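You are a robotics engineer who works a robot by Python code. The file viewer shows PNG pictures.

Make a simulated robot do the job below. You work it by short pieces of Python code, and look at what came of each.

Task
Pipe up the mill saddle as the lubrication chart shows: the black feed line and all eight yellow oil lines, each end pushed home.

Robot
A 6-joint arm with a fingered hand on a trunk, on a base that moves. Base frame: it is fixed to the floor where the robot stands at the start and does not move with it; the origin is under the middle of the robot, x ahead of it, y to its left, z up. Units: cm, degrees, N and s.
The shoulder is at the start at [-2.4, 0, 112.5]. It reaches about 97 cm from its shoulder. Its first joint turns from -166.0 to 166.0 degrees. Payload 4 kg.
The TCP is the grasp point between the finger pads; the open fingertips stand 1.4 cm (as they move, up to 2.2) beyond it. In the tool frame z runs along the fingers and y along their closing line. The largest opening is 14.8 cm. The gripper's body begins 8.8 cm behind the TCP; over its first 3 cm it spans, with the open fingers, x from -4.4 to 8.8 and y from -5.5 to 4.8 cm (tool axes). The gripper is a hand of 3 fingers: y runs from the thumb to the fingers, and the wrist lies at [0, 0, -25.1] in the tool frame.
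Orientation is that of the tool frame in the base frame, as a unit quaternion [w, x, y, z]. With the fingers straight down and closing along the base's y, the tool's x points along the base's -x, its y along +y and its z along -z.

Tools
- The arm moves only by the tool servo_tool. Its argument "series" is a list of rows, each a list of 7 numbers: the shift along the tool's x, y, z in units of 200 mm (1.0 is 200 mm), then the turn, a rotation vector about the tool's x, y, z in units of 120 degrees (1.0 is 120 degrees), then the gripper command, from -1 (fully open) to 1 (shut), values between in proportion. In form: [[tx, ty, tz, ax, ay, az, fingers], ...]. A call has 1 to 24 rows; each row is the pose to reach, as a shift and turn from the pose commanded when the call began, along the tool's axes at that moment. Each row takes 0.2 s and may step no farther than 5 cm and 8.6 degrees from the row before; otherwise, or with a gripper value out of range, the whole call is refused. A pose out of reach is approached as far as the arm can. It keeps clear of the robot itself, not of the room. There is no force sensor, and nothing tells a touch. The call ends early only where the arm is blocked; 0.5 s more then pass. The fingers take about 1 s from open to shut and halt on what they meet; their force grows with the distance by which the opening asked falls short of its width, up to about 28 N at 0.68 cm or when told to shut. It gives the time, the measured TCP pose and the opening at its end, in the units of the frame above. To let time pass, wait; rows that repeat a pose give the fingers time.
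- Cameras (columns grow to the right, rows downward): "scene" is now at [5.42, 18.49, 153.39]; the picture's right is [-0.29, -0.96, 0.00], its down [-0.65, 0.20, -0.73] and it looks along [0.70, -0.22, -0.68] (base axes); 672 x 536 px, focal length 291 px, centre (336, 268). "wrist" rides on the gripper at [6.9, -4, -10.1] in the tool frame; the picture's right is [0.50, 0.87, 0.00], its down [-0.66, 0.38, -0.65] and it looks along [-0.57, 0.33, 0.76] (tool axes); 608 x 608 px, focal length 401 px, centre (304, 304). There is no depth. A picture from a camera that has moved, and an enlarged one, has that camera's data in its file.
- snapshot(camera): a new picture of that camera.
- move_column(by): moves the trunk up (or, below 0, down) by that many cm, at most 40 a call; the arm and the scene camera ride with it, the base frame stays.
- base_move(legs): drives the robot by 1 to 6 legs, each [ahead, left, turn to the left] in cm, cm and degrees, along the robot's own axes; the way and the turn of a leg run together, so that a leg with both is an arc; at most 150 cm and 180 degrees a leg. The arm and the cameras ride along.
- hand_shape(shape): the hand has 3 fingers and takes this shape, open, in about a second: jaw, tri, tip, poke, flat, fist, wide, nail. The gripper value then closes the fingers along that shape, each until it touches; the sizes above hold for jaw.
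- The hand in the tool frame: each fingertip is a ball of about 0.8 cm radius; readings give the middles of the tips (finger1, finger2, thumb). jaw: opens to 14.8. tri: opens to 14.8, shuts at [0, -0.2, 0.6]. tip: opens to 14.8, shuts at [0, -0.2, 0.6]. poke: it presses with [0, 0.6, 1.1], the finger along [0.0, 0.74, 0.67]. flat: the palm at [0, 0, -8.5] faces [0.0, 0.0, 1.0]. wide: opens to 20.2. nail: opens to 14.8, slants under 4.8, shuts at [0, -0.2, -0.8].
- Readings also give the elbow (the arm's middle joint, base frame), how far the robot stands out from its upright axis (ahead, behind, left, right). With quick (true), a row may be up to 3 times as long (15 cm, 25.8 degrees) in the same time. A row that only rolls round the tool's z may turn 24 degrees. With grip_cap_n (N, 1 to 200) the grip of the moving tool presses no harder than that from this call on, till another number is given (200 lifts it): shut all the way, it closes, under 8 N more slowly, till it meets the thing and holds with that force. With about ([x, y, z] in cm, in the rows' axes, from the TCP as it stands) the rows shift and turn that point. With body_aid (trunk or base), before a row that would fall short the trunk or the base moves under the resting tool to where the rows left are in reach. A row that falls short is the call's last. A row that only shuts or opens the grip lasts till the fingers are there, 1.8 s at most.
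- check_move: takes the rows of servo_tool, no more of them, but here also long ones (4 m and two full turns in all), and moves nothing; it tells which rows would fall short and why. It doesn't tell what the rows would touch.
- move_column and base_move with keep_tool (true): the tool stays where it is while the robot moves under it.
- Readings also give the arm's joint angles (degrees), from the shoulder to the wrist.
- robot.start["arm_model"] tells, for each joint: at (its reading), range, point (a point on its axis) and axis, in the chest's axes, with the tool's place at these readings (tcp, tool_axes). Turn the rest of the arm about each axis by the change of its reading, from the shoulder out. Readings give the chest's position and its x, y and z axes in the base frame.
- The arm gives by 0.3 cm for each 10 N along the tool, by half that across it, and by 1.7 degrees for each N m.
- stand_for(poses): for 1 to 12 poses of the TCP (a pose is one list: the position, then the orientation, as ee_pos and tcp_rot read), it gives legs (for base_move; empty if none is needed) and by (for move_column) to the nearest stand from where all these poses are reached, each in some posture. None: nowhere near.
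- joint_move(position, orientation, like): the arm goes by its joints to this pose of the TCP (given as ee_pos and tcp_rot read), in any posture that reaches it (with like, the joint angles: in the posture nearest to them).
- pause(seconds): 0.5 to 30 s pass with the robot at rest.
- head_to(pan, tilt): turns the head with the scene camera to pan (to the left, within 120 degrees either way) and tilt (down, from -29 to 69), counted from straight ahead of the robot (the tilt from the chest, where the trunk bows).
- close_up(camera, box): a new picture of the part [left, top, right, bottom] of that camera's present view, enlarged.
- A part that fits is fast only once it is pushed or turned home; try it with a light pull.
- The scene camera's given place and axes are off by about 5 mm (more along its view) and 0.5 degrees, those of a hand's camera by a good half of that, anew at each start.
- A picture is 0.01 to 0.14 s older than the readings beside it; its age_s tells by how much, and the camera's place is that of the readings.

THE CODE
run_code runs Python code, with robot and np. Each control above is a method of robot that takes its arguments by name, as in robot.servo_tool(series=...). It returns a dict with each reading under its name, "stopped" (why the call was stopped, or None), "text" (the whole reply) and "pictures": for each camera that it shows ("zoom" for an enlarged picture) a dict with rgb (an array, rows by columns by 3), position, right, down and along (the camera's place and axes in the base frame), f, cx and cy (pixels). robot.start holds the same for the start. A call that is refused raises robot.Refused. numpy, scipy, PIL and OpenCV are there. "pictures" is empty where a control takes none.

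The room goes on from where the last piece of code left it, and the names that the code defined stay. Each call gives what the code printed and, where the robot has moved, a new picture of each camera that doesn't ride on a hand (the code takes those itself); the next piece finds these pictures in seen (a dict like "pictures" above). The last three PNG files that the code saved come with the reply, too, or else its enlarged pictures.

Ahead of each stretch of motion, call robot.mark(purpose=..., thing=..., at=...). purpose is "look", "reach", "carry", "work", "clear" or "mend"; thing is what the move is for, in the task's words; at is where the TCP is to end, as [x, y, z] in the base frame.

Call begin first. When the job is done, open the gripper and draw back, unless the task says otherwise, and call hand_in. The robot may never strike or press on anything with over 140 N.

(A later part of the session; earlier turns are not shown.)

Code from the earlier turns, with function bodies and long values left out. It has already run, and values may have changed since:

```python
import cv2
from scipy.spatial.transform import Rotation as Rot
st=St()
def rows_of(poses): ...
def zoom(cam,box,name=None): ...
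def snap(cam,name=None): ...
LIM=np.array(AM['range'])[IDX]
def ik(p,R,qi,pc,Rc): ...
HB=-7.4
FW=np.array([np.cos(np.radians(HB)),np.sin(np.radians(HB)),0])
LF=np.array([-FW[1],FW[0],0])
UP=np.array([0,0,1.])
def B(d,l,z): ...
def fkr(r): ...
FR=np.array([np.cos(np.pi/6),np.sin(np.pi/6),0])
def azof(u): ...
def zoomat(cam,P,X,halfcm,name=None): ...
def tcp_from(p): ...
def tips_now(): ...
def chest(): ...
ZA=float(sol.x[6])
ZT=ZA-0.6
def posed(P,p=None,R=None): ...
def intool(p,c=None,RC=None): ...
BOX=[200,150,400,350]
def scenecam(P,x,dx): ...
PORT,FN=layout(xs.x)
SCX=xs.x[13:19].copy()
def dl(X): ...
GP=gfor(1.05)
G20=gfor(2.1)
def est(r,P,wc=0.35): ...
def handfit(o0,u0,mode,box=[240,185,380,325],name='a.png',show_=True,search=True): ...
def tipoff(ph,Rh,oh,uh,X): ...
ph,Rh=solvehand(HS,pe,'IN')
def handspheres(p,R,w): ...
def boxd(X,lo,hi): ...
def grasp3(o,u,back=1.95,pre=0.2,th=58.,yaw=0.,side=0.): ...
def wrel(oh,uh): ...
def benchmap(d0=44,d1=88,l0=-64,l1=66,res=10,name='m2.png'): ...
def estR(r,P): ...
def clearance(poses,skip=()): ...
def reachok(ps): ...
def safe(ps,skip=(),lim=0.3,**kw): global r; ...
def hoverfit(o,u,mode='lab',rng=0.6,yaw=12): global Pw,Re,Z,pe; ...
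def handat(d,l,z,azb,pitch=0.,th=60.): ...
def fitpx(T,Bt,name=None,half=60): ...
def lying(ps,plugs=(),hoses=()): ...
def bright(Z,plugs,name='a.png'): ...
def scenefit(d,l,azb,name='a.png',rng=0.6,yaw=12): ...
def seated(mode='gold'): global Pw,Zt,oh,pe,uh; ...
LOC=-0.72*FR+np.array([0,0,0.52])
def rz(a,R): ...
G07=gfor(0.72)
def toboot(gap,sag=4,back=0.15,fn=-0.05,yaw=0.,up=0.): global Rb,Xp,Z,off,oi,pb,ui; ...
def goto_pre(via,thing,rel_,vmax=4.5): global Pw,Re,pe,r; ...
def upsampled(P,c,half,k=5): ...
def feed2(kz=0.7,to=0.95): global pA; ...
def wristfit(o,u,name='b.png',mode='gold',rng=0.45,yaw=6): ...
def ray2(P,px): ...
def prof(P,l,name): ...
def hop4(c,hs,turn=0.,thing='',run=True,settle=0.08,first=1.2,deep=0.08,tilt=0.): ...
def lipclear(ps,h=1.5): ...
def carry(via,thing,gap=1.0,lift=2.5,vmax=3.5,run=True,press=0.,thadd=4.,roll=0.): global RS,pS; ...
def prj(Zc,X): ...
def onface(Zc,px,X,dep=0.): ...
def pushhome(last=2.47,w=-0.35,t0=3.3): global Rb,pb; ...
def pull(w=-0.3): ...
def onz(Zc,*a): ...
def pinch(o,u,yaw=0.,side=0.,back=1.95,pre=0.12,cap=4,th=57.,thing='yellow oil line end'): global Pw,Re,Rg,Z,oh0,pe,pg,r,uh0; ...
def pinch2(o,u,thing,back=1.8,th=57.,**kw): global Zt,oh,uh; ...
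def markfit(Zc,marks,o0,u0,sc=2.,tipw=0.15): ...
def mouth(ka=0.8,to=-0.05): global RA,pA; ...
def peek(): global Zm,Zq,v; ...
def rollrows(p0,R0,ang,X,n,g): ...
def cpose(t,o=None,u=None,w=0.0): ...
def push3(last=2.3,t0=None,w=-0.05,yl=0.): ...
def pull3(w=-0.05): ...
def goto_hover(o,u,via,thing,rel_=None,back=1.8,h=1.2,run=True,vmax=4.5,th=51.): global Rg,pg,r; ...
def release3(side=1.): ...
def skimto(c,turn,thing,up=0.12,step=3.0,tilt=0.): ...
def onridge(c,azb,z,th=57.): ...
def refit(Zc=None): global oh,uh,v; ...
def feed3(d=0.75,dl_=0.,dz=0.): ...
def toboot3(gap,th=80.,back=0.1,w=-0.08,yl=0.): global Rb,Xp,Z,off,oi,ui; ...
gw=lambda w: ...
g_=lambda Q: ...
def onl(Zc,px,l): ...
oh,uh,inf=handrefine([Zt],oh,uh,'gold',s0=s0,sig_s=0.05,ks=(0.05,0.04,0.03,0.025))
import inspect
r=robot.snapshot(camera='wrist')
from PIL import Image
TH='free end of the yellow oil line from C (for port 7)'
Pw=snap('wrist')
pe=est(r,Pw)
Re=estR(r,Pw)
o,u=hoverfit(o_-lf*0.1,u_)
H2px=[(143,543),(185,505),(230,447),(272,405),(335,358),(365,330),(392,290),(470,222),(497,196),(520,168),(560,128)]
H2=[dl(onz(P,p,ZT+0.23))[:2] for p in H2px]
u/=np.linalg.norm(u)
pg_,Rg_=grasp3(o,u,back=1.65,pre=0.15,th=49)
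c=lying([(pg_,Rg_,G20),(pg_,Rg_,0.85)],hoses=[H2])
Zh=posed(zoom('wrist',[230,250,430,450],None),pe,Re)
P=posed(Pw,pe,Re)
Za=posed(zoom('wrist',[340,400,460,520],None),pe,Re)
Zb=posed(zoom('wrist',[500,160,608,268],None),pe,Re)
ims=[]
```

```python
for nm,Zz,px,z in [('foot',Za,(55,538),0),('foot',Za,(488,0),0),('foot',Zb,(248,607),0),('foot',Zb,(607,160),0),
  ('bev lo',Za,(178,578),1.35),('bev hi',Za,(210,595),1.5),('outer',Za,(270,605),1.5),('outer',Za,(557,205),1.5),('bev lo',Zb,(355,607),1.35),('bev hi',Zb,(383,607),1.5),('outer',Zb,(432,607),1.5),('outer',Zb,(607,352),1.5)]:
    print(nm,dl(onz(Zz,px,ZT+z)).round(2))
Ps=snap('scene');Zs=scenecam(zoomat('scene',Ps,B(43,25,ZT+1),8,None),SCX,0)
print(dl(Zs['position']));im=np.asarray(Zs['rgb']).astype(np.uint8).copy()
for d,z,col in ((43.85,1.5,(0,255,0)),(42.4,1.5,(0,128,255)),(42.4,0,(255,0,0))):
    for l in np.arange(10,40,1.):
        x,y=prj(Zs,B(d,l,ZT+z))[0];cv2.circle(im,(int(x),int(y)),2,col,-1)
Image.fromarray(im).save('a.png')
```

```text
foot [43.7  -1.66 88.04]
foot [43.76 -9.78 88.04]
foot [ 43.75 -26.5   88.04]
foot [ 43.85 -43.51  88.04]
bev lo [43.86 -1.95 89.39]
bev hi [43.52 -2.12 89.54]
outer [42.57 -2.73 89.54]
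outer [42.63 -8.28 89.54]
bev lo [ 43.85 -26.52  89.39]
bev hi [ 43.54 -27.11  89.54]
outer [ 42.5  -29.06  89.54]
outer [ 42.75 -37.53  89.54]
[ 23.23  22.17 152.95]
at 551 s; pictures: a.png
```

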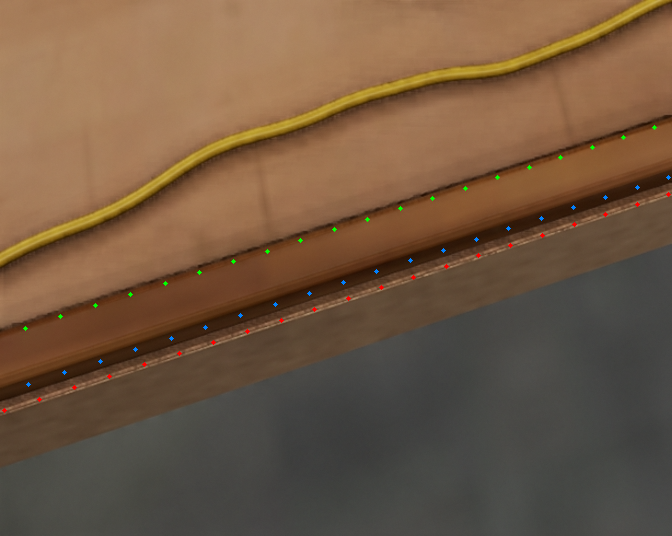

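```python
az=azof(Re.apply(uh))-HB;print(az)
for tgt,l in ((-96,-2.3),(-90,-2.3),(-84,-2.3)):
    ps=hop4(B(43.0,l,ZA),1.5,turn=tgt-az,thing=TH,tilt=-6,settle=0,deep=0.15,run=False)
print(r['text'][-700:])
```

```text
-70.47197531986464
[[0.0, 1.25], [1.2, 2.05], [4.54, 2.9], [8.06, 2.9], [11.58, 2.9], [13.33, 2.9], [13.33, 2.35], [13.33, 1.9], [13.33, 1.5]]
rows 9 max joint step 6.5 end [-24.  33. 135. 124. -61.  57.]
[[0.0, 1.25], [1.2, 2.05], [4.54, 2.9], [8.06, 2.9], [11.58, 2.9], [13.33, 2.9], [13.33, 2.35], [13.33, 1.9], [13.33, 1.5]]
rows 9 max joint step 4.9 end [-26.  32. 138. 119. -59.  59.]
[[0.0, 1.25], [1.2, 2.05], [4.54, 2.9], [8.06, 2.9], [11.58, 2.9], [13.33, 2.9], [13.33, 2.35], [13.33, 1.9], [13.33, 1.5]]
rows 9 max joint step 4.9 end [-28.  32. 141. 113. -58.  62.]
t: 551.1
ee_pos: [55.53, -9.56, 89.71]
tcp_rot: [0.339, 0.823, -0.386, 0.242]
width: 1.51
shape: jaw
fingertips: [[0.92, 0.5, 0.28], [-1.08, 0.9, 0.53], [0.02, -1.29, 0.47]]
joint angles: [-18.1, 31.9, 0.0, 129.2, 100.1, -52.6, 45.7]
elbow: [42.04, 5.72, 139.11]
joints allow a turn about the tool's z of: [120.0, -210.0]
trunk travel left (down, up): [-27.5, 4.2]
robot x, y, heading: [18.34, 1.29, -6.8]
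stands out: [46.0, 27.8, 35.5, 26.0]
chest position: [12.67, 1.98, 112.94]
chest axes: [[0.984, -0.1191, -0.1321], [0.1202, 0.9928, 0.0], [0.1312, -0.0158, 0.9912]]
head pan, tilt: [-17.1, 42.7]
at 551 s; pictures: scene
```

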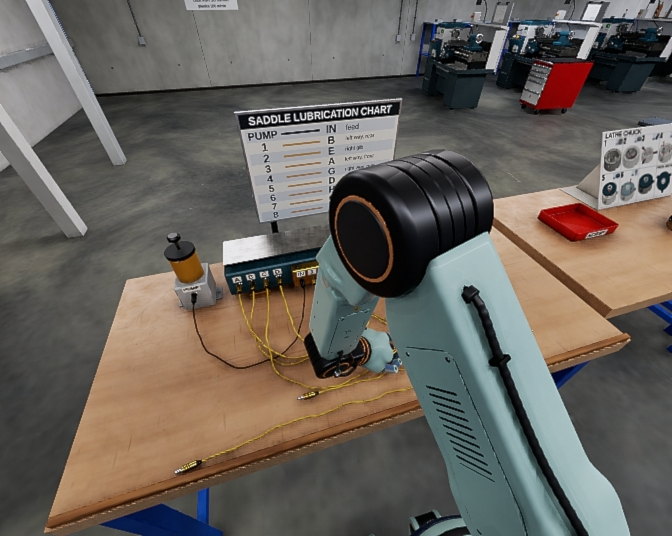

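```python
ps=hop4(B(43.02,-2.3,ZA),1.5,turn=-94-az,thing=TH,tilt=-6,settle=0,deep=0.15,run=False)
t=robot.check_move(series=rows_of(ps))['text'];print(t[:200])
hop4(B(43.02,-2.3,ZA),1.5,turn=-94-az,thing=TH,tilt=-6,settle=0,deep=0.15)
```

```text
[[0.0, 1.25], [1.2, 2.05], [4.54, 2.9], [8.05, 2.9], [11.56, 2.9], [13.31, 2.9], [13.31, 2.35], [13.31, 1.9], [13.31, 1.5]]
rows 9 max joint step 6.0 end [-25.  33. 136. 123. -60.  58.]
every row is in reach
fingertips at the last pose, as now bent (base frame): [[42.3, -8.5, 91.1], [41.2, -7.5, 89.7], [43.5, -8.0, 89.6]]
[[0.0, 1.25], [1.2, 2.05], [4.54, 2.9], [8.05, 2.9], [11.56, 2.9], [13.31, 2.9], [13.31, 2.35], [13.31, 1.9], [13.31, 1.5]]
rows 9 max joint step 6.0 end [-25.  33. 136. 123. -60.  58.]
clear {}
t 553.3 pos [42.65, -7.51, 90.8] w 1.11 tips [[1.1, 0.64, 0.59], [-1.09, 0.77, 0.61], [-0.03, -0.69, 0.19]] j [-25.4, 32.4, 0.0, 135.8, 122.8, -60.8, 58.1] stop None
  err [0.26 0.2  0.37] [-0.55 -0.44  0.22]
lag [0.2  0.14 0.43]
s0 0.24 th,yaw,back,w,s [ 46.63 -11.76   2.06  -0.5    0.23] {'good': 29, 'spigot': 20, 'of': 30} [29, 24, 24, 22, 21, 20]
tips rel plug [[-0.66, 0.21, 0.83], [-2.12, -1.03, -0.29], [-1.93, 0.91, -0.23]]
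width 1.11
at 553 s; pictures: scene, a.png
```

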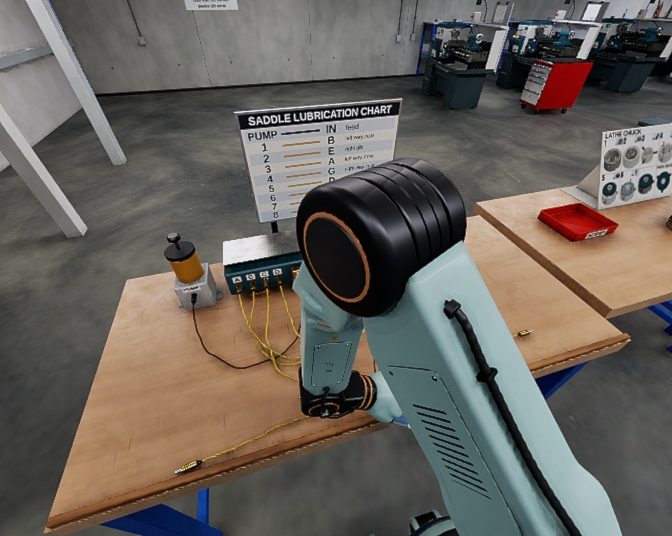

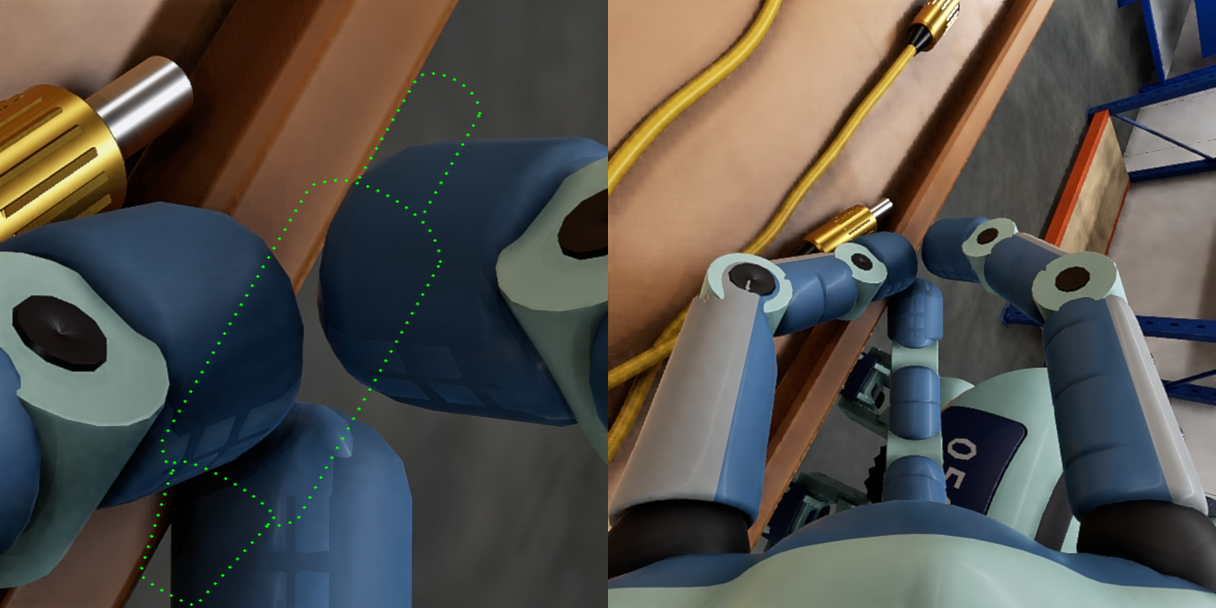

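```python
Pw=snap('wrist');pe=est(r,Pw,0.0);Re=estR(r,Pw)
o,u,im1=fitpx((280,203),(195,252),half=70)
P=posed(Pw,pe,Re)
for nm,pts in (('H1',[(305,52),(270,110),(225,155),(190,200),(150,245),(105,285),(60,335),(20,410)]),('H3',[(5,378),(35,358),(65,345)]),('H2',[(5,165),(50,120),(100,80),(145,35)])):
    print(nm,np.round([dl(onz(P,p,ZT+0.23))[:2] for p in pts],1).tolist())
Image.fromarray(np.hstack([im1,np.asarray(Pw['rgb']).astype(np.uint8)])).save('a.png')
```

```text
len 4.1910112152854255
good [78, 58, 49, 47, 46, 45, 39, 33, 30] score 0.26
[44.68 -3.65 88.65] az bench -111.0
H1 [[46.7, -11.0], [46.5, -7.6], [46.9, -4.7], [46.9, -2.4], [47.1, -0.4], [47.4, 1.4], [47.6, 3.1], [47.2, 5.1]]
H3 [[48.0, 4.6], [47.7, 3.9], [47.3, 3.3]]
H2 [[50.9, 0.4], [50.9, -1.3], [50.8, -3.1], [50.8, -5.3]]
at 553 s; pictures: a.png
```

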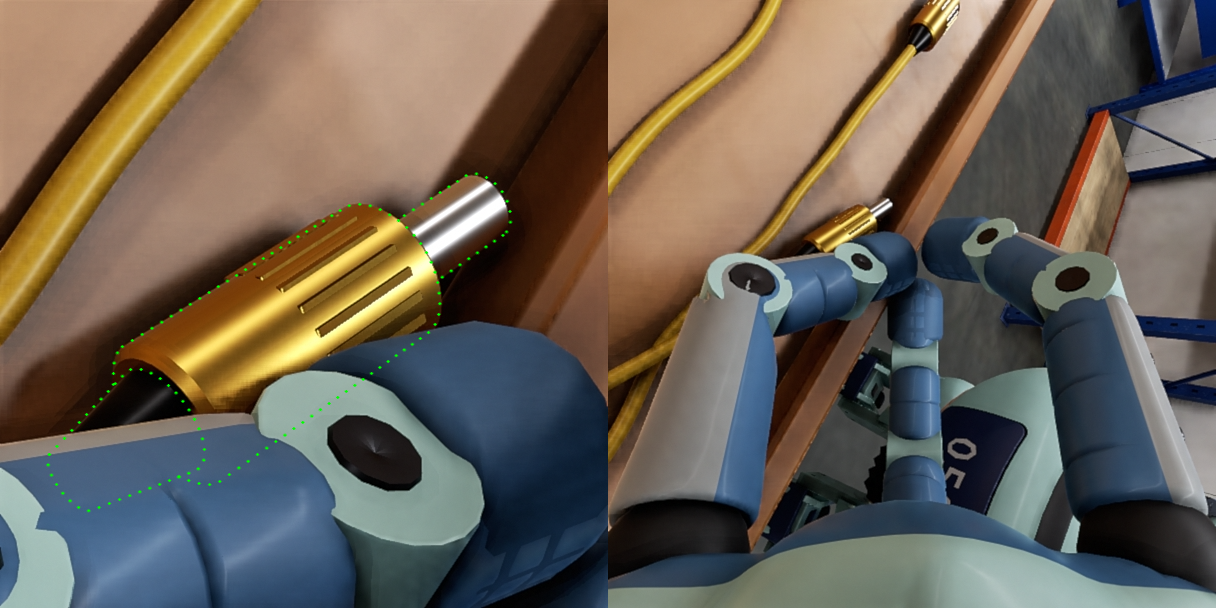

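```python
t=tips_now();print('tips',np.round([dl(x) for x in pe+Re.apply(t)],2).tolist());print('cmd LOC',dl(st.p+st.R.apply(LOC)).round(2),'pe LOC',dl(pe+Re.apply(LOC)).round(2))
print(dl(np.array(r['ee_pos'])).round(2),dl(tcp_from(Pw)[0]).round(2),dl(fkr(r)[0]).round(2),dl(st.p).round(2))
Za=posed(zoom('wrist',[280,70,420,210],None),pe,Re);Zb=posed(zoom('wrist',[130,330,290,490],None),pe,Re)
ims=[]
for Zz in (Za,Zb):
    im=np.clip((np.asarray(Zz['rgb'])/255.)**0.6*255,0,255).astype(np.uint8).copy()
    for d,z,col in ((43.72,0,(255,0,0)),(43.72,1.5,(0,255,0)),(42.3,1.5,(0,128,255))):
        for l in np.arange(-25,10,0.5):
            x,y=prj(Zz,B(d,l,ZT+z))[0];cv2.circle(im,(int(x),int(y)),2,col,-1)
    ims.append(im)
Image.fromarray(np.hstack(ims)).save('a.png');print(dl(Za['position']))
```

```text
tips [[43.17, -3.22, 91.54], [42.02, -2.07, 90.02], [43.93, -2.02, 90.44]]
cmd LOC [43.03 -2.2  89.54] pe LOC [43.21 -2.04 89.98]
[43.26 -1.95 90.8 ] [43.2  -2.05 90.96] [43.16 -2.06 90.83] [43.03 -2.19 90.43]
[ 50.85   3.63 100.35]
at 553 s; pictures: scene, a.png
```

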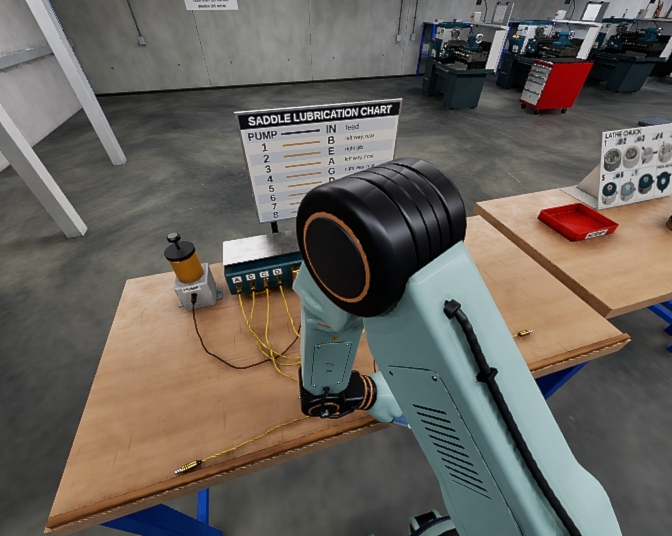

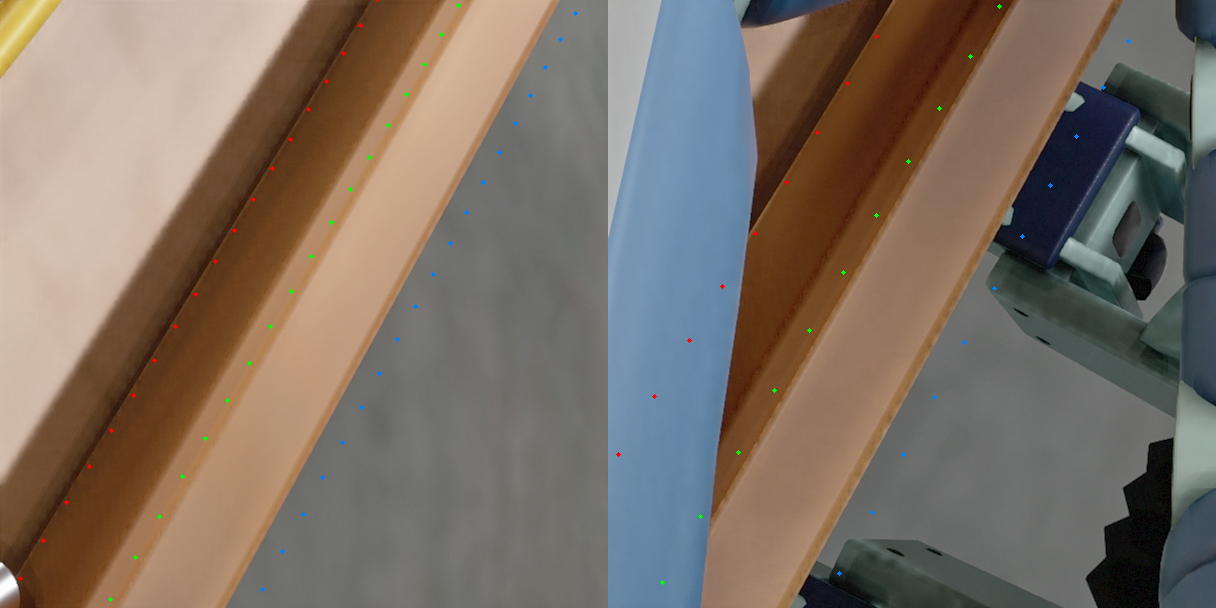

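```python
LIPD=43.13
def lipclear(ps,h=1.5):
    m=9
    for p,R,g in ps:
        X,rad=handspheres(p,R,(1-g)*7.4);Y=np.c_[X@FW,X@LF,X[:,2]];m=min(m,(boxd(Y,np.array([42.5,-63,80]),np.array([43.8,70,ZT+h]))-rad).min())
    return round(m,2)
print(LIM)
pc,Rc=chest()
for azb in (90,97,104):
    row=[]
    for l in (-5,0,5,10,15,20,25,30,35,40):
        p,R,g=handat(43.2,l,ZT+1.7,azb,th=55)
        q,e=ik(p,R,np.array([10,30,130,-120,-60,0.]),pc,Rc);row.append((l,int(q[2]),round(e,1)))
    print(azb,row,q.round(0))
benchmap(40,90,-50,55,12)
```

```text
[[-164.  164.]
 [ -84.  118.]
 [   2.  147.]
 [-164.  164.]
 [-115.  115.]
 [-172.  172.]]
90 [(-5, 123, np.float64(0.0)), (0, 129, np.float64(0.0)), (5, 134, np.float64(0.0)), (10, 139, np.float64(0.0)), (15, 142, np.float64(0.0)), (20, 144, np.float64(0.0)), (25, 145, np.float64(0.0)), (30, 144, np.float64(0.0)), (35, 141, np.float64(0.0)), (40, 138, np.float64(0.0))] [-28.  32. 138. -62. -50.  61.]
97 [(-5, 119, np.float64(0.0)), (0, 126, np.float64(0.0)), (5, 131, np.float64(0.0)), (10, 135, np.float64(0.0)), (15, 138, np.float64(0.0)), (20, 140, np.float64(0.0)), (25, 140, np.float64(0.0)), (30, 139, np.float64(0.0)), (35, 137, np.float64(0.0)), (40, 134, np.float64(0.0))] [-27.  33. 134. -74. -50.  66.]
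104 [(-5, 116, np.float64(0.0)), (0, 122, np.float64(0.0)), (5, 127, np.float64(0.0)), (10, 131, np.float64(0.0)), (15, 134, np.float64(0.0)), (20, 136, np.float64(0.0)), (25, 136, np.float64(0.0)), (30, 135, np.float64(0.0)), (35, 133, np.float64(0.0)), (40, 129, np.float64(0.0))] [-26.  34. 130. -85. -50.  71.]
at 553 s; pictures: m2.png
```

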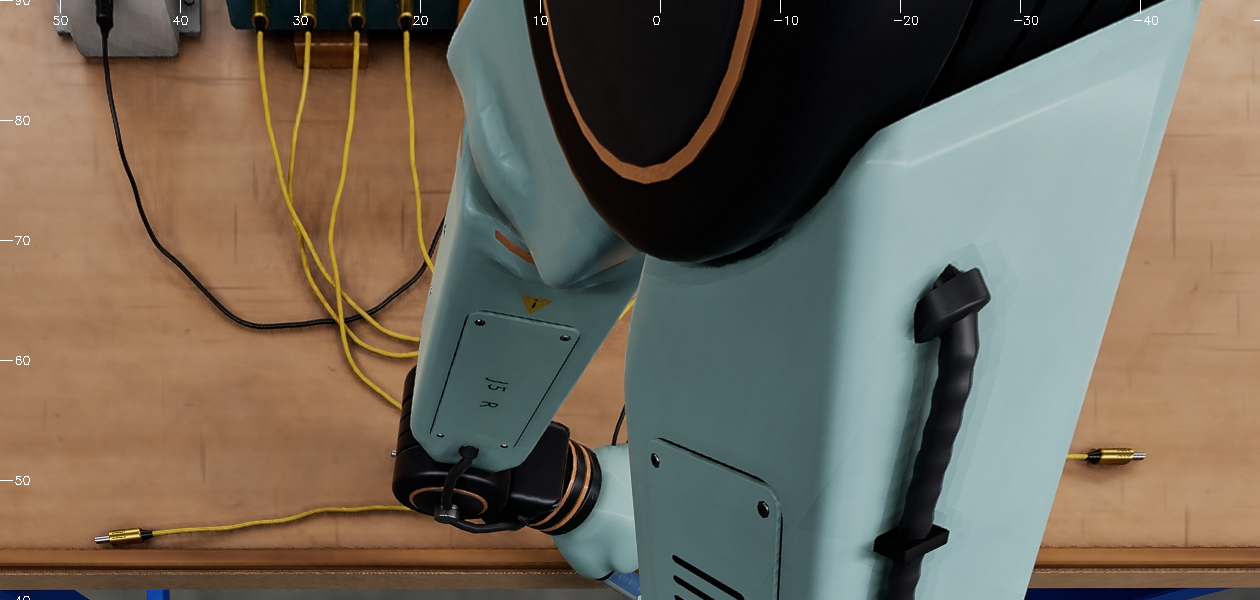

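```python
def hop5(c,hs,turn=0.,thing='',run=True,deep=0.15,tilt=-6.):
    t=tips_now();uw=Re.apply(uh);pin=oh+uh*(((t[1]+t[2])/2-oh)@uh);a0=st.p+st.R.apply(pin);R0=st.R;lft=np.cross(UP,uw);lft/=np.linalg.norm(lft)
    lag=(pe-st.p)*0.3;lag[2]=0;D=c-lag-a0;D[2]=0;L=np.linalg.norm(D);z0=(st.p+R0.apply(LOC))[2]-ZT
    s2=max(0.15*L,L-5.6)
    rows=[(0,z0+0.7,0.05),(s2,hs+1.15,0.4),(L-min(1.1,0.15*L),hs+1.45,0.8),(L,hs+1.0,1),(L,hs+0.45,1),(L,hs+0.15-deep,1)];ps=[]
    for s,z,f in rows:
        R=rz(turn*f,Rot.from_rotvec(lft*tilt*f,degrees=True)*R0);q=a0+D*s/L-R.apply(pin);q[2]=ZT+z-R.apply(LOC)[2];ps.append((q,R,GP))
    print(np.round(rows,2).tolist(),'lip',[lipclear([p]) for p in ps])
    if not run: reachok(ps);return ps
    robot.mark(purpose='carry',thing=thing+' (seat it deeper in the fingers)',at=ps[-1][0].tolist());safe(ps);seated();print('width',r['width'])
o,u,Zs=scenefit(51.9,-38.6,-90,name='b.png')
TH='right end of a loose yellow oil line (for port F)'
robot.mark(purpose='clear',thing='front lip of the bench',at=(st.p+UP*4).tolist())
rel_=[(st.p+UP*1.2,st.R,0.8),(st.p+UP*3.5+FW*0.5-LF*1.0,st.R,G20)]
al=goto_hover(o,u,[],TH,rel_,back=1.65,run=False,th=50);print(lipclear(al[1:]))
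goto_hover(o,u,[],TH,rel_,back=1.65,th=50);o,u=hoverfit(o,u)
```

```text
good [88, 88, 60, 58, 42, 39, 31, 29, 27] score 0.649
[ 51.86 -38.64  88.64] az bench -89.7
[[-25.0, 32.0, 136.0, 123.0, -61.0, 58.0], [-20.0, 26.0, 138.0, 120.0, -61.0, 52.0], [4.0, 24.0, 137.0, 98.0, -53.0, 46.0], [24.0, 27.0, 128.0, 84.0, -43.0, 36.0], [31.0, 34.0, 120.0, 77.0, -39.0, 37.0]] 7.9
rows 12 max joint step 7.9 end [ 31.  34. 120.  77. -39.  37.]
clear {}
2.53
[[-25.0, 32.0, 136.0, 123.0, -61.0, 58.0], [-20.0, 26.0, 138.0, 120.0, -61.0, 52.0], [4.0, 24.0, 137.0, 98.0, -53.0, 46.0], [24.0, 27.0, 128.0, 84.0, -43.0, 36.0], [31.0, 34.0, 120.0, 77.0, -39.0, 37.0]] 7.9
rows 12 max joint step 7.9 end [ 31.  34. 120.  77. -39.  37.]
clear {}
t 556.1 pos [46.84, -43.47, 90.99] w 2.09 tips [[1.61, 0.89, 0.65], [-1.57, 0.96, 0.64], [-0.05, -1.91, 0.58]] j [30.7, 34.2, 0.0, 119.9, 77.6, -39.3, 36.0] stop None
  err [ 0.19 -0.07  0.16] [-0.16  0.15  0.02]
est-cmd [ 0.07 -0.06  0.16]
good [90, 82, 62, 53, 47, 47, 38, 36, 32] score 0.401
[ 51.71 -38.41  88.65] -97.3 moved [[-0.23 -0.15 -0.  ]]
free z [ 51.73 -38.37  88.68] pitch -3.2 106
at 556 s; pictures: scene, b.png, a.png
```

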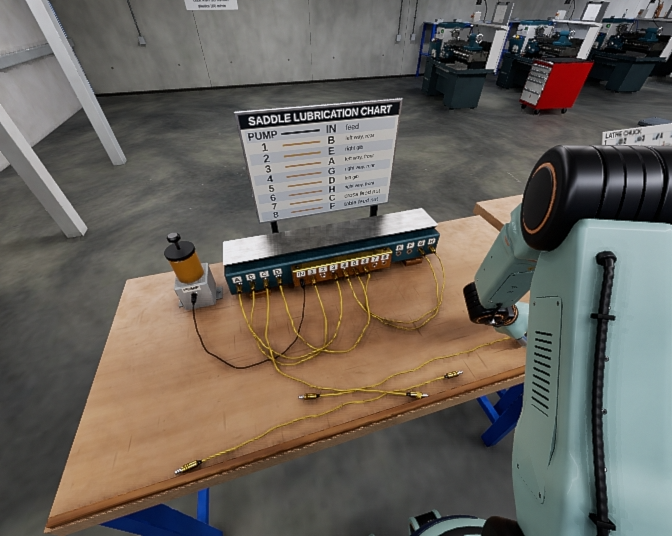

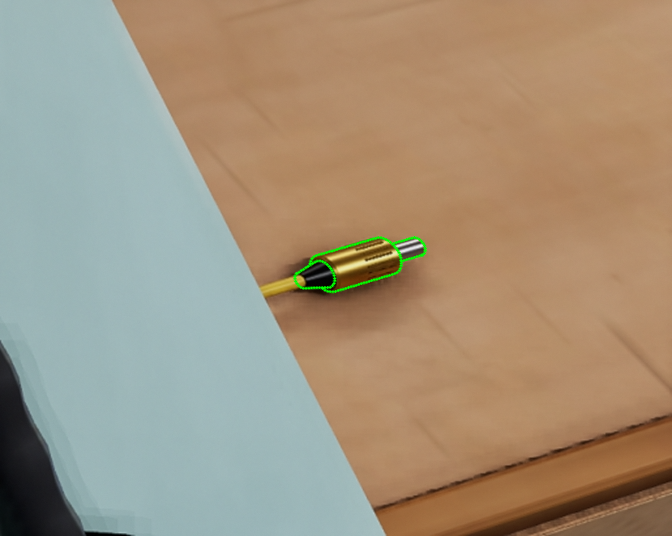

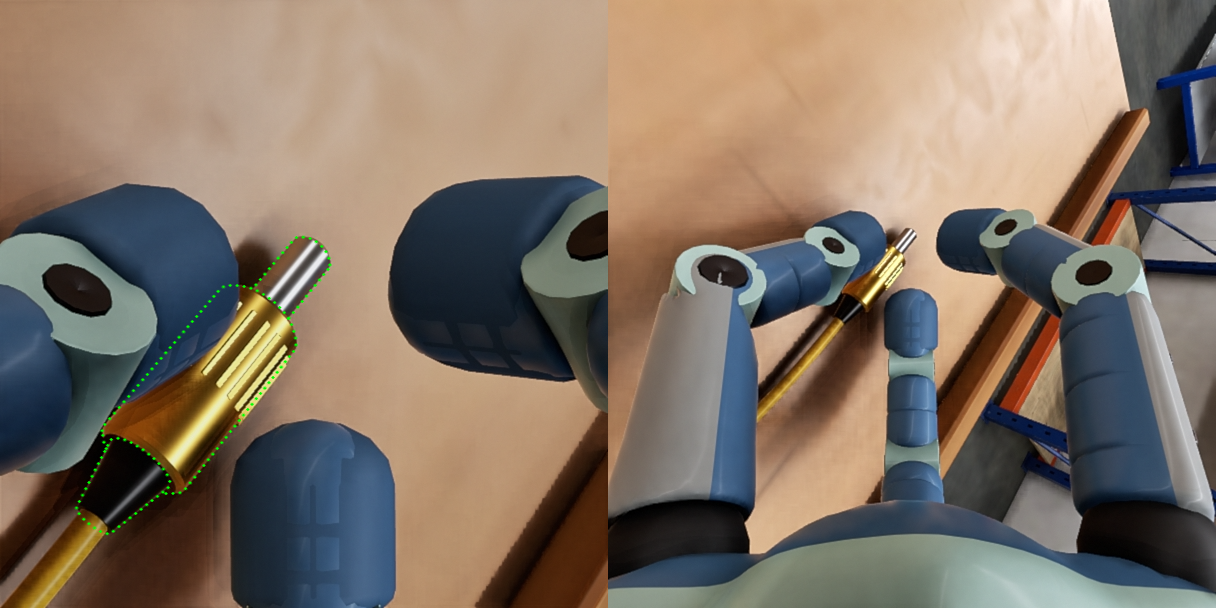

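```python
u[2]=0;u/=np.linalg.norm(u);o[2]=ZA
pinch2(o,u,TH,back=1.68,pre=0.15,th=50)
benchmap(40,90,-50,55,12)
Za=posed(zoom('wrist',[320,350,460,490],None),pe,Re)
im=np.clip((np.asarray(Za['rgb'])/255.)**0.6*255,0,255).astype(np.uint8).copy()
for d,z,col in ((43.75,0,(255,0,0)),(43.75,1.5,(0,255,0)),(42.62,1.5,(0,128,255))):
    for l in np.arange(-50,-25,0.5):
        x,y=prj(Za,B(d,l,ZT+z))[0];cv2.circle(im,(int(x),int(y)),2,col,-1)
Image.fromarray(im).save('b.png')
```

```text
rows 5 max joint step 1.9 end [ 30.  36. 119.  79. -40.  38.]
clear {}
t 557.6 pos [46.63, -43.06, 89.65] w 1.34 tips [[0.75, 0.5, 0.26], [-1.24, 0.96, 0.47], [0.05, -1.17, 0.53]] j [29.8, 36.3, 0.0, 119.0, 78.9, -40.6, 37.7] stop None
  err [0.06 0.   0.16] [-0.37  0.03  0.02]
lag [ 0.08 -0.03  0.26] tips [[-0.81, 0.1, 1.71], [-1.61, -1.25, 0.41], [-1.7, 1.17, 0.41]] half 1.21 R1 1.01 swivel 0.21
s0 0.07 th,yaw,back,w,s [52.35 -0.76  1.9   0.1   0.08] {'good': 84, 'spigot': 33, 'of': 94} [84, 74, 67, 67, 61, 33]
tips rel plug [[-1.04, 0.15, 1.63], [-1.8, -1.2, 0.31], [-1.85, 1.22, 0.28]]
width 1.34
at 558 s; pictures: scene, a.png, m2.png, b.png
```

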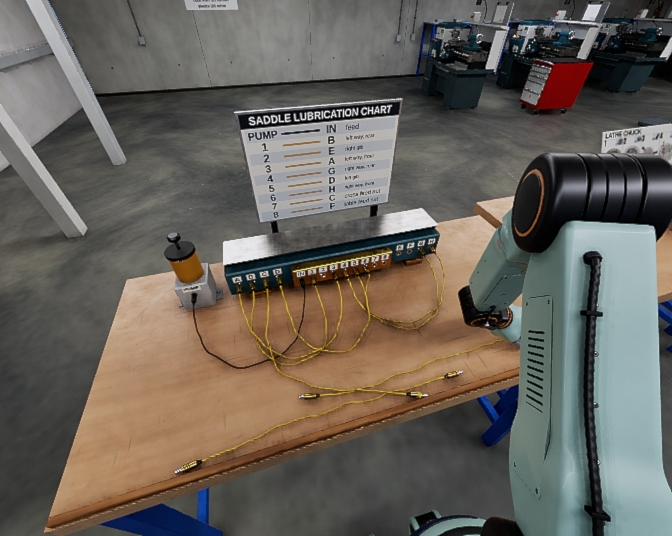

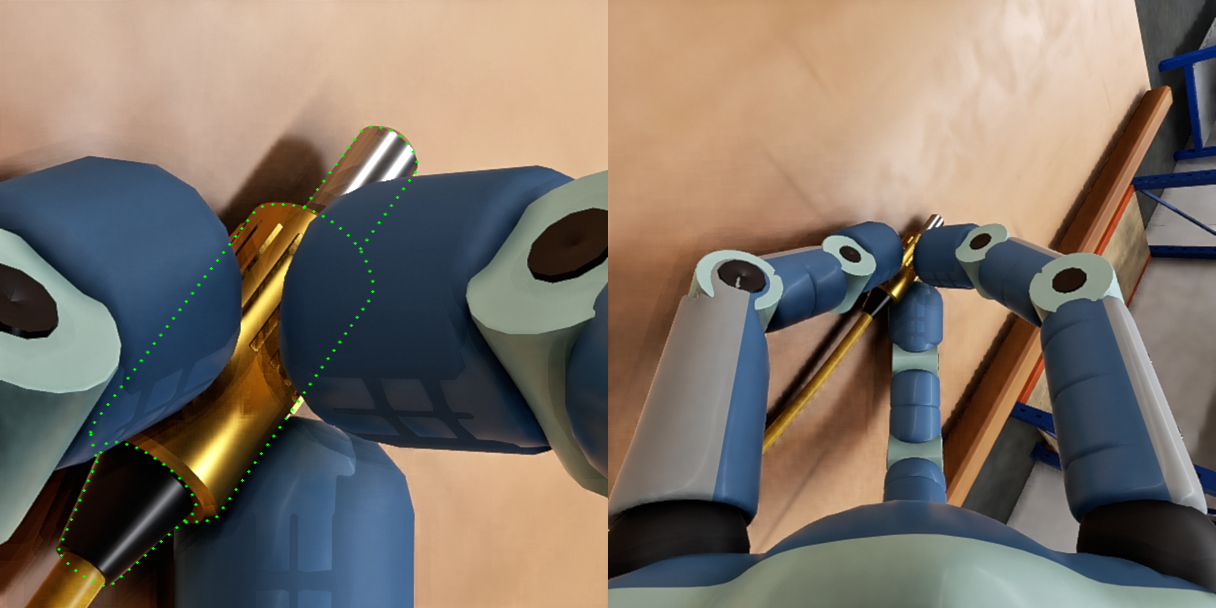

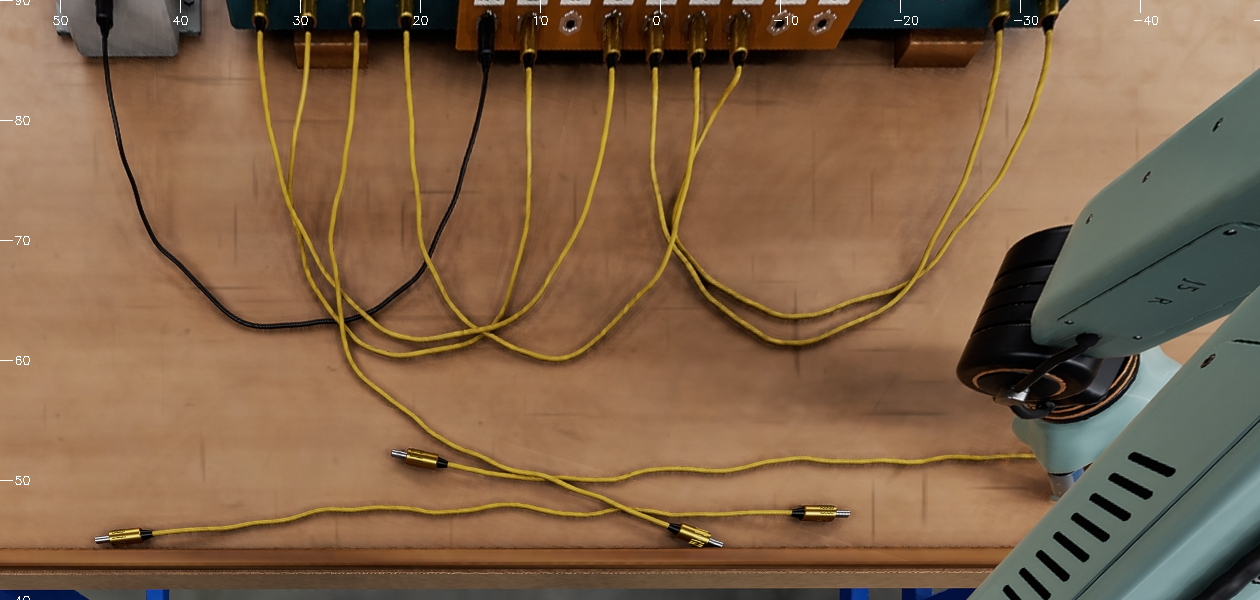

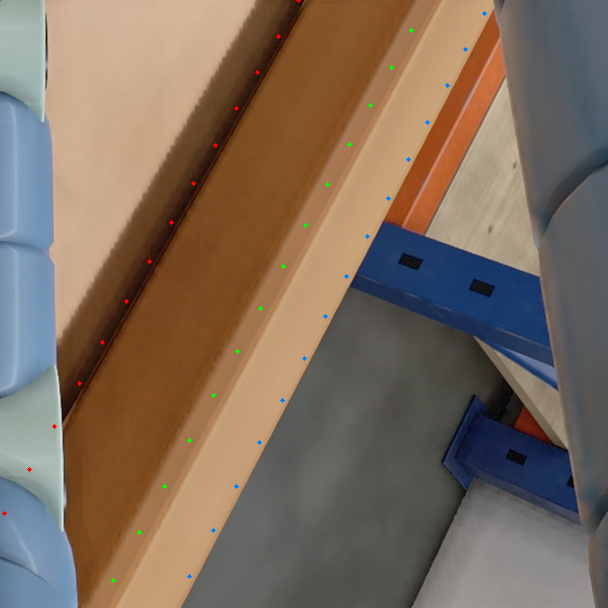

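```python
az=azof(Re.apply(uh))-HB;print(az)
ps=hop5(B(43.05,-36.6,ZA),1.5,turn=-95-az,thing=TH,run=False)
hop5(B(43.05,-36.6,ZA),1.5,turn=-95-az,thing=TH)
```

```text
-90.86803845814426
[[0.0, 1.26, 0.05], [3.03, 2.65, 0.4], [7.53, 2.95, 0.8], [8.63, 2.5, 1.0], [8.63, 1.95, 1.0], [8.63, 1.5, 1.0]] lip [np.float64(3.43), np.float64(1.94), np.float64(0.68), np.float64(0.31), np.float64(-0.17), np.float64(-0.4)]
rows 6 max joint step 8.2 end [ 33.  35. 131.  68. -49.  54.]
[[0.0, 1.26, 0.05], [3.03, 2.65, 0.4], [7.53, 2.95, 0.8], [8.63, 2.5, 1.0], [8.63, 1.95, 1.0], [8.63, 1.5, 1.0]] lip [np.float64(3.43), np.float64(1.94), np.float64(0.68), np.float64(0.31), np.float64(-0.17), np.float64(-0.4)]
rows 6 max joint step 8.2 end [ 33.  35. 131.  68. -49.  54.]
clear {}
t 559.3 pos [38.26, -41.73, 90.74] w 1.29 tips [[0.95, 0.61, 0.47], [-1.1, 0.85, 0.57], [0.05, -1.17, 0.53]] j [32.8, 34.4, 0.0, 131.5, 67.9, -49.3, 53.8] stop None
  err [0.22 0.03 0.31] [-0.2  -0.23 -0.07]
lag [ 0.13 -0.02  0.39]
s0 0.06 th,yaw,back,w,s [57.57  1.56  1.91 -0.43  0.06] {'good': 77, 'spigot': 24, 'of': 82} [77, 75, 59, 59, 55, 21]
tips rel plug [[-0.92, 0.16, 1.25], [-1.67, -1.16, -0.29], [-1.87, 1.17, -0.26]]
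width 1.29
at 559 s; pictures: scene, a.png
```

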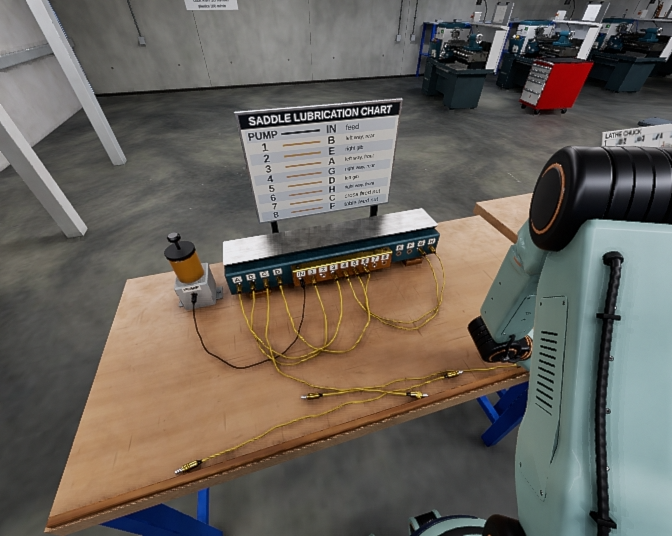

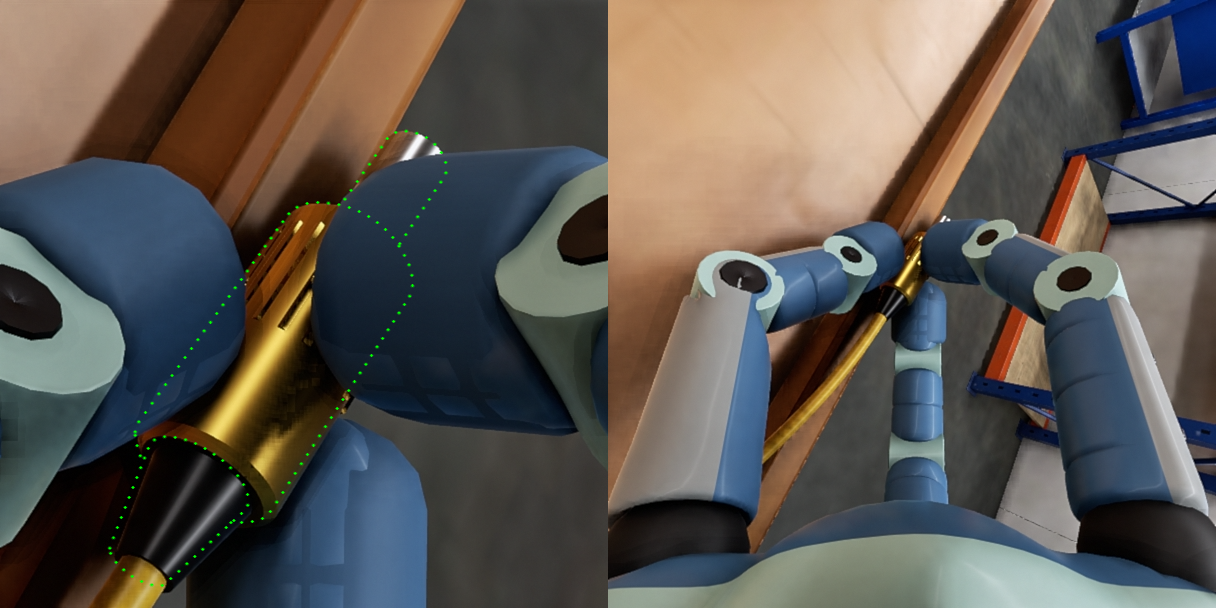

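```python
TGT='F'
via=[handat(58,-33,ZT+9,-50,th=62)]
ps=carry(via,TH,roll=14,thadd=8,run=False)
pF,RF=ps[-1][0],ps[-1][1];clearance([(pF+FN*1.75,RF,G07)])
carry(via,TH,roll=14,thadd=8)
```

```text
[[33.0, 34.0, 132.0, 68.0, -49.0, 54.0], [32.0, 29.0, 135.0, 57.0, -48.0, 53.0], [33.0, 26.0, 136.0, 34.0, -49.0, 58.0], [35.0, 26.0, 134.0, 7.0, -48.0, 65.0], [36.0, 31.0, 127.0, -20.0, -48.0, 79.0], [35.0, 38.0, 114.0, -46.0, -52.0, 94.0], [32.0, 45.0, 102.0, -53.0, -50.0, 102.0]] 9.3
rows 18 max joint step 9.3 end [ 32.  45. 102. -53. -50. 102.]
True
clear {'plugG': (1.67, 17, 13), 'saddle': (2.48, 17, 0)}
clear {'saddle': (0.8, 0, 0), 'table': (2.8, 0, 0), 'plugG': (0.76, 0, 15)}
[[33.0, 34.0, 132.0, 68.0, -49.0, 54.0], [32.0, 29.0, 135.0, 57.0, -48.0, 53.0], [33.0, 26.0, 136.0, 34.0, -49.0, 58.0], [35.0, 26.0, 134.0, 7.0, -48.0, 65.0], [36.0, 31.0, 127.0, -20.0, -48.0, 79.0], [35.0, 38.0, 114.0, -46.0, -52.0, 94.0], [32.0, 45.0, 102.0, -53.0, -50.0, 102.0]] 9.3
rows 18 max joint step 9.3 end [ 32.  45. 102. -53. -50. 102.]
clear {'plugG': (1.67, 17, 13), 'saddle': (2.48, 17, 0)}
t 563.3 pos [77.81, -30.25, 94.33] w 1.22 tips [[0.9, 0.43, 0.51], [-1.25, 0.76, 0.61], [0.08, -1.3, 0.5]] j [32.2, 44.4, 0.0, 102.0, -52.4, -50.2, 101.5] stop None
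  err [0.13 0.32 0.05] [ 0.12  0.12 -0.2 ]
[('E', np.float64(1.0)), ('F', np.float64(1.0))]
dp [0.07 0.21 0.  ] dr [ 0.09 -0.01 -0.01] res [0.1, -0.2, -0.2, 0.1]
s0 0.03 th,yaw,back,w,s [63.12  1.95  1.91 -0.36  0.04] {'good': 73, 'spigot': 18, 'of': 84} [73, 60, 59, 53, 41, 37]
tip: depth -0.95 left 0.30 up 0.10 yaw -1.0 pitch 2.3
lag [0.07 0.33 0.03] width 1.22
at 563 s; pictures: scene, a.png
```

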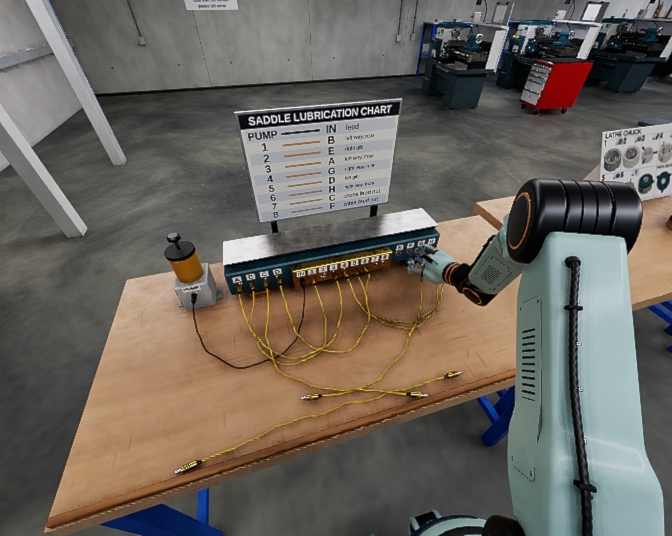

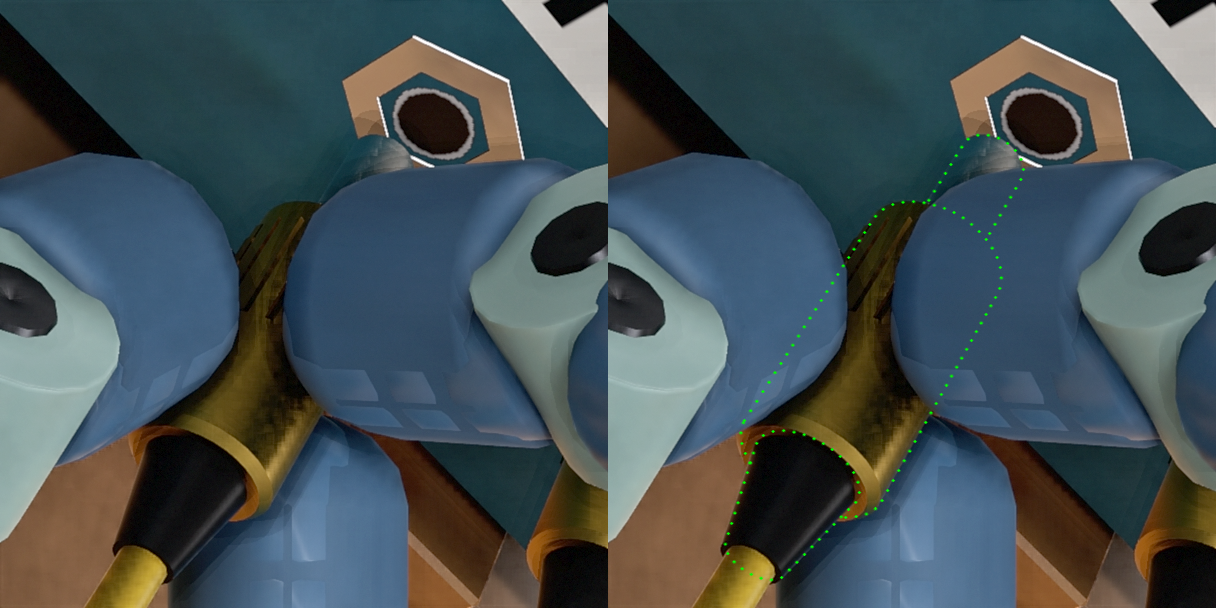

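```python
refit();Pw=snap('wrist');Image.fromarray(np.asarray(Pw['rgb']).astype(np.uint8)).save('b.png');mouth(0.9,to=0)
```

```text
[63.96  2.57  1.73 -0.54 -0.08] {'good': 66, 'spigot': 17, 'of': 78}
tip: depth -1.13 left 0.37 up 0.25 yaw -1.4 pitch 1.3
rows 2 max joint step 4.1 end [ 32.  46.  98. -57. -48. 105.]
clear {'saddle': (1.33, 1, 0), 'plugG': (0.77, 1, 14)}
t 564.1 pos [78.71, -31.01, 94.07] w 1.18 tips [[0.9, 0.43, 0.51], [-1.13, 0.74, 0.47], [0.04, -1.23, 0.54]] j [32.3, 45.5, 0.0, 98.4, -56.2, -48.2, 105.0] stop None
  err [-0.04  0.13 -0.03] [-0.23  0.21 -0.14]
dp [0.05 0.17 0.05] dr [ 0.01 -0.01  0.02] res [-0.0, -0.1]
['E'] lag [0.   0.3  0.06] width 1.18
tip: depth -0.07 left -0.03 up 0.02 yaw -0.1 pitch 0.1
bore px [[407. 113.]] tip px [[409. 121.]]
at 564 s; pictures: scene, b.png, a.png
```

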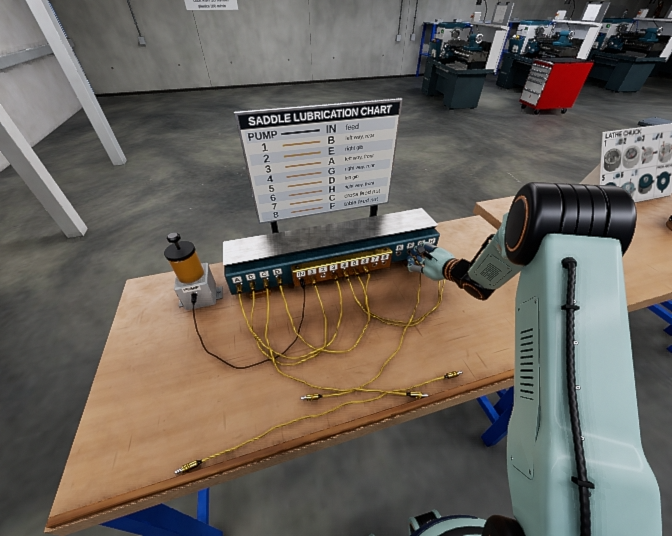

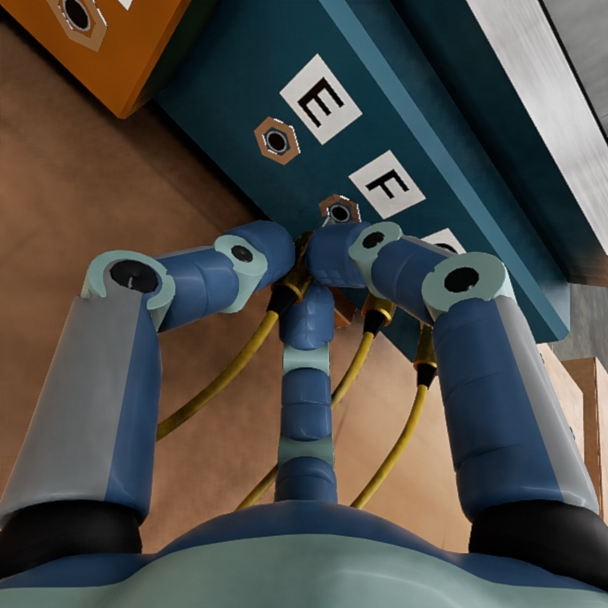

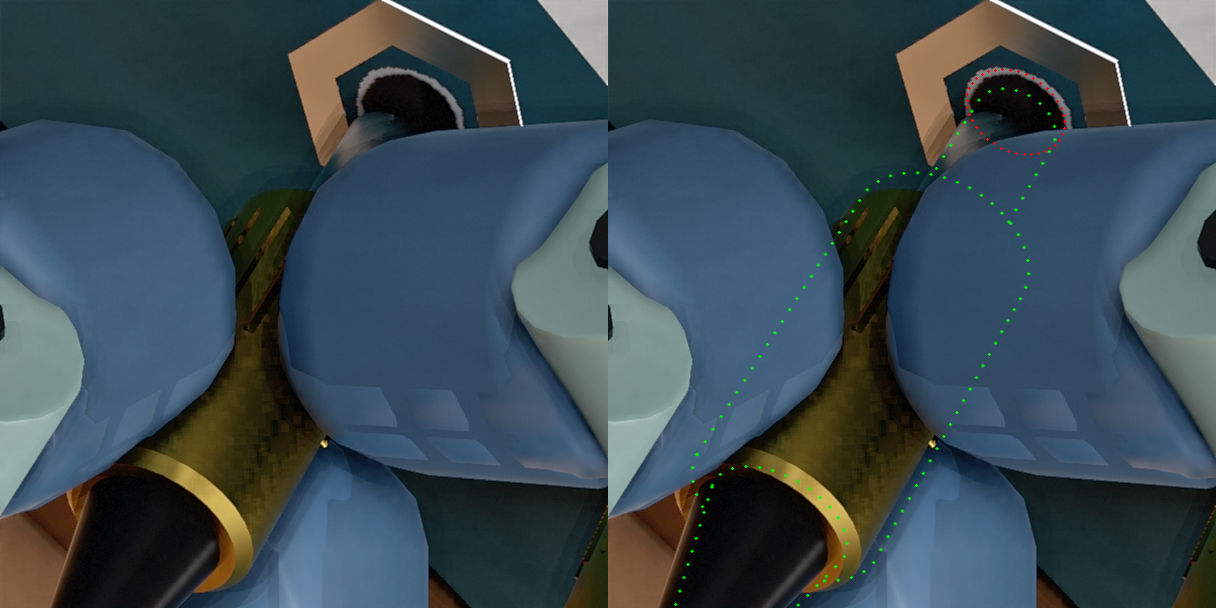

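```python
oh_,uh_=oh.copy(),uh.copy()
Zc=intool(zoom('wrist',BOX,None))
o1,u1,Zt=handfit(oh,uh,'gold',name=None);oh,uh=o1,u1;v=tipoff(ph,Rh,oh,uh,PORT[TGT]);wrel(oh,uh)
bright(Zt,[(oh,uh)])
```

```text
s0 0.04 th,yaw,back,w,s [65.34  4.07  1.81 -0.3   0.04] {'good': 60, 'spigot': 13, 'of': 70} [60, 59, 50, 50, 50, 48]
tip: depth 0.02 left -0.15 up -0.34 yaw -1.2 pitch -1.6
tips rel plug [[-1.11, 0.03, 1.3], [-1.57, -0.97, -0.13], [-1.76, 0.99, -0.05]]
at 564 s; pictures: scene, a.png
```

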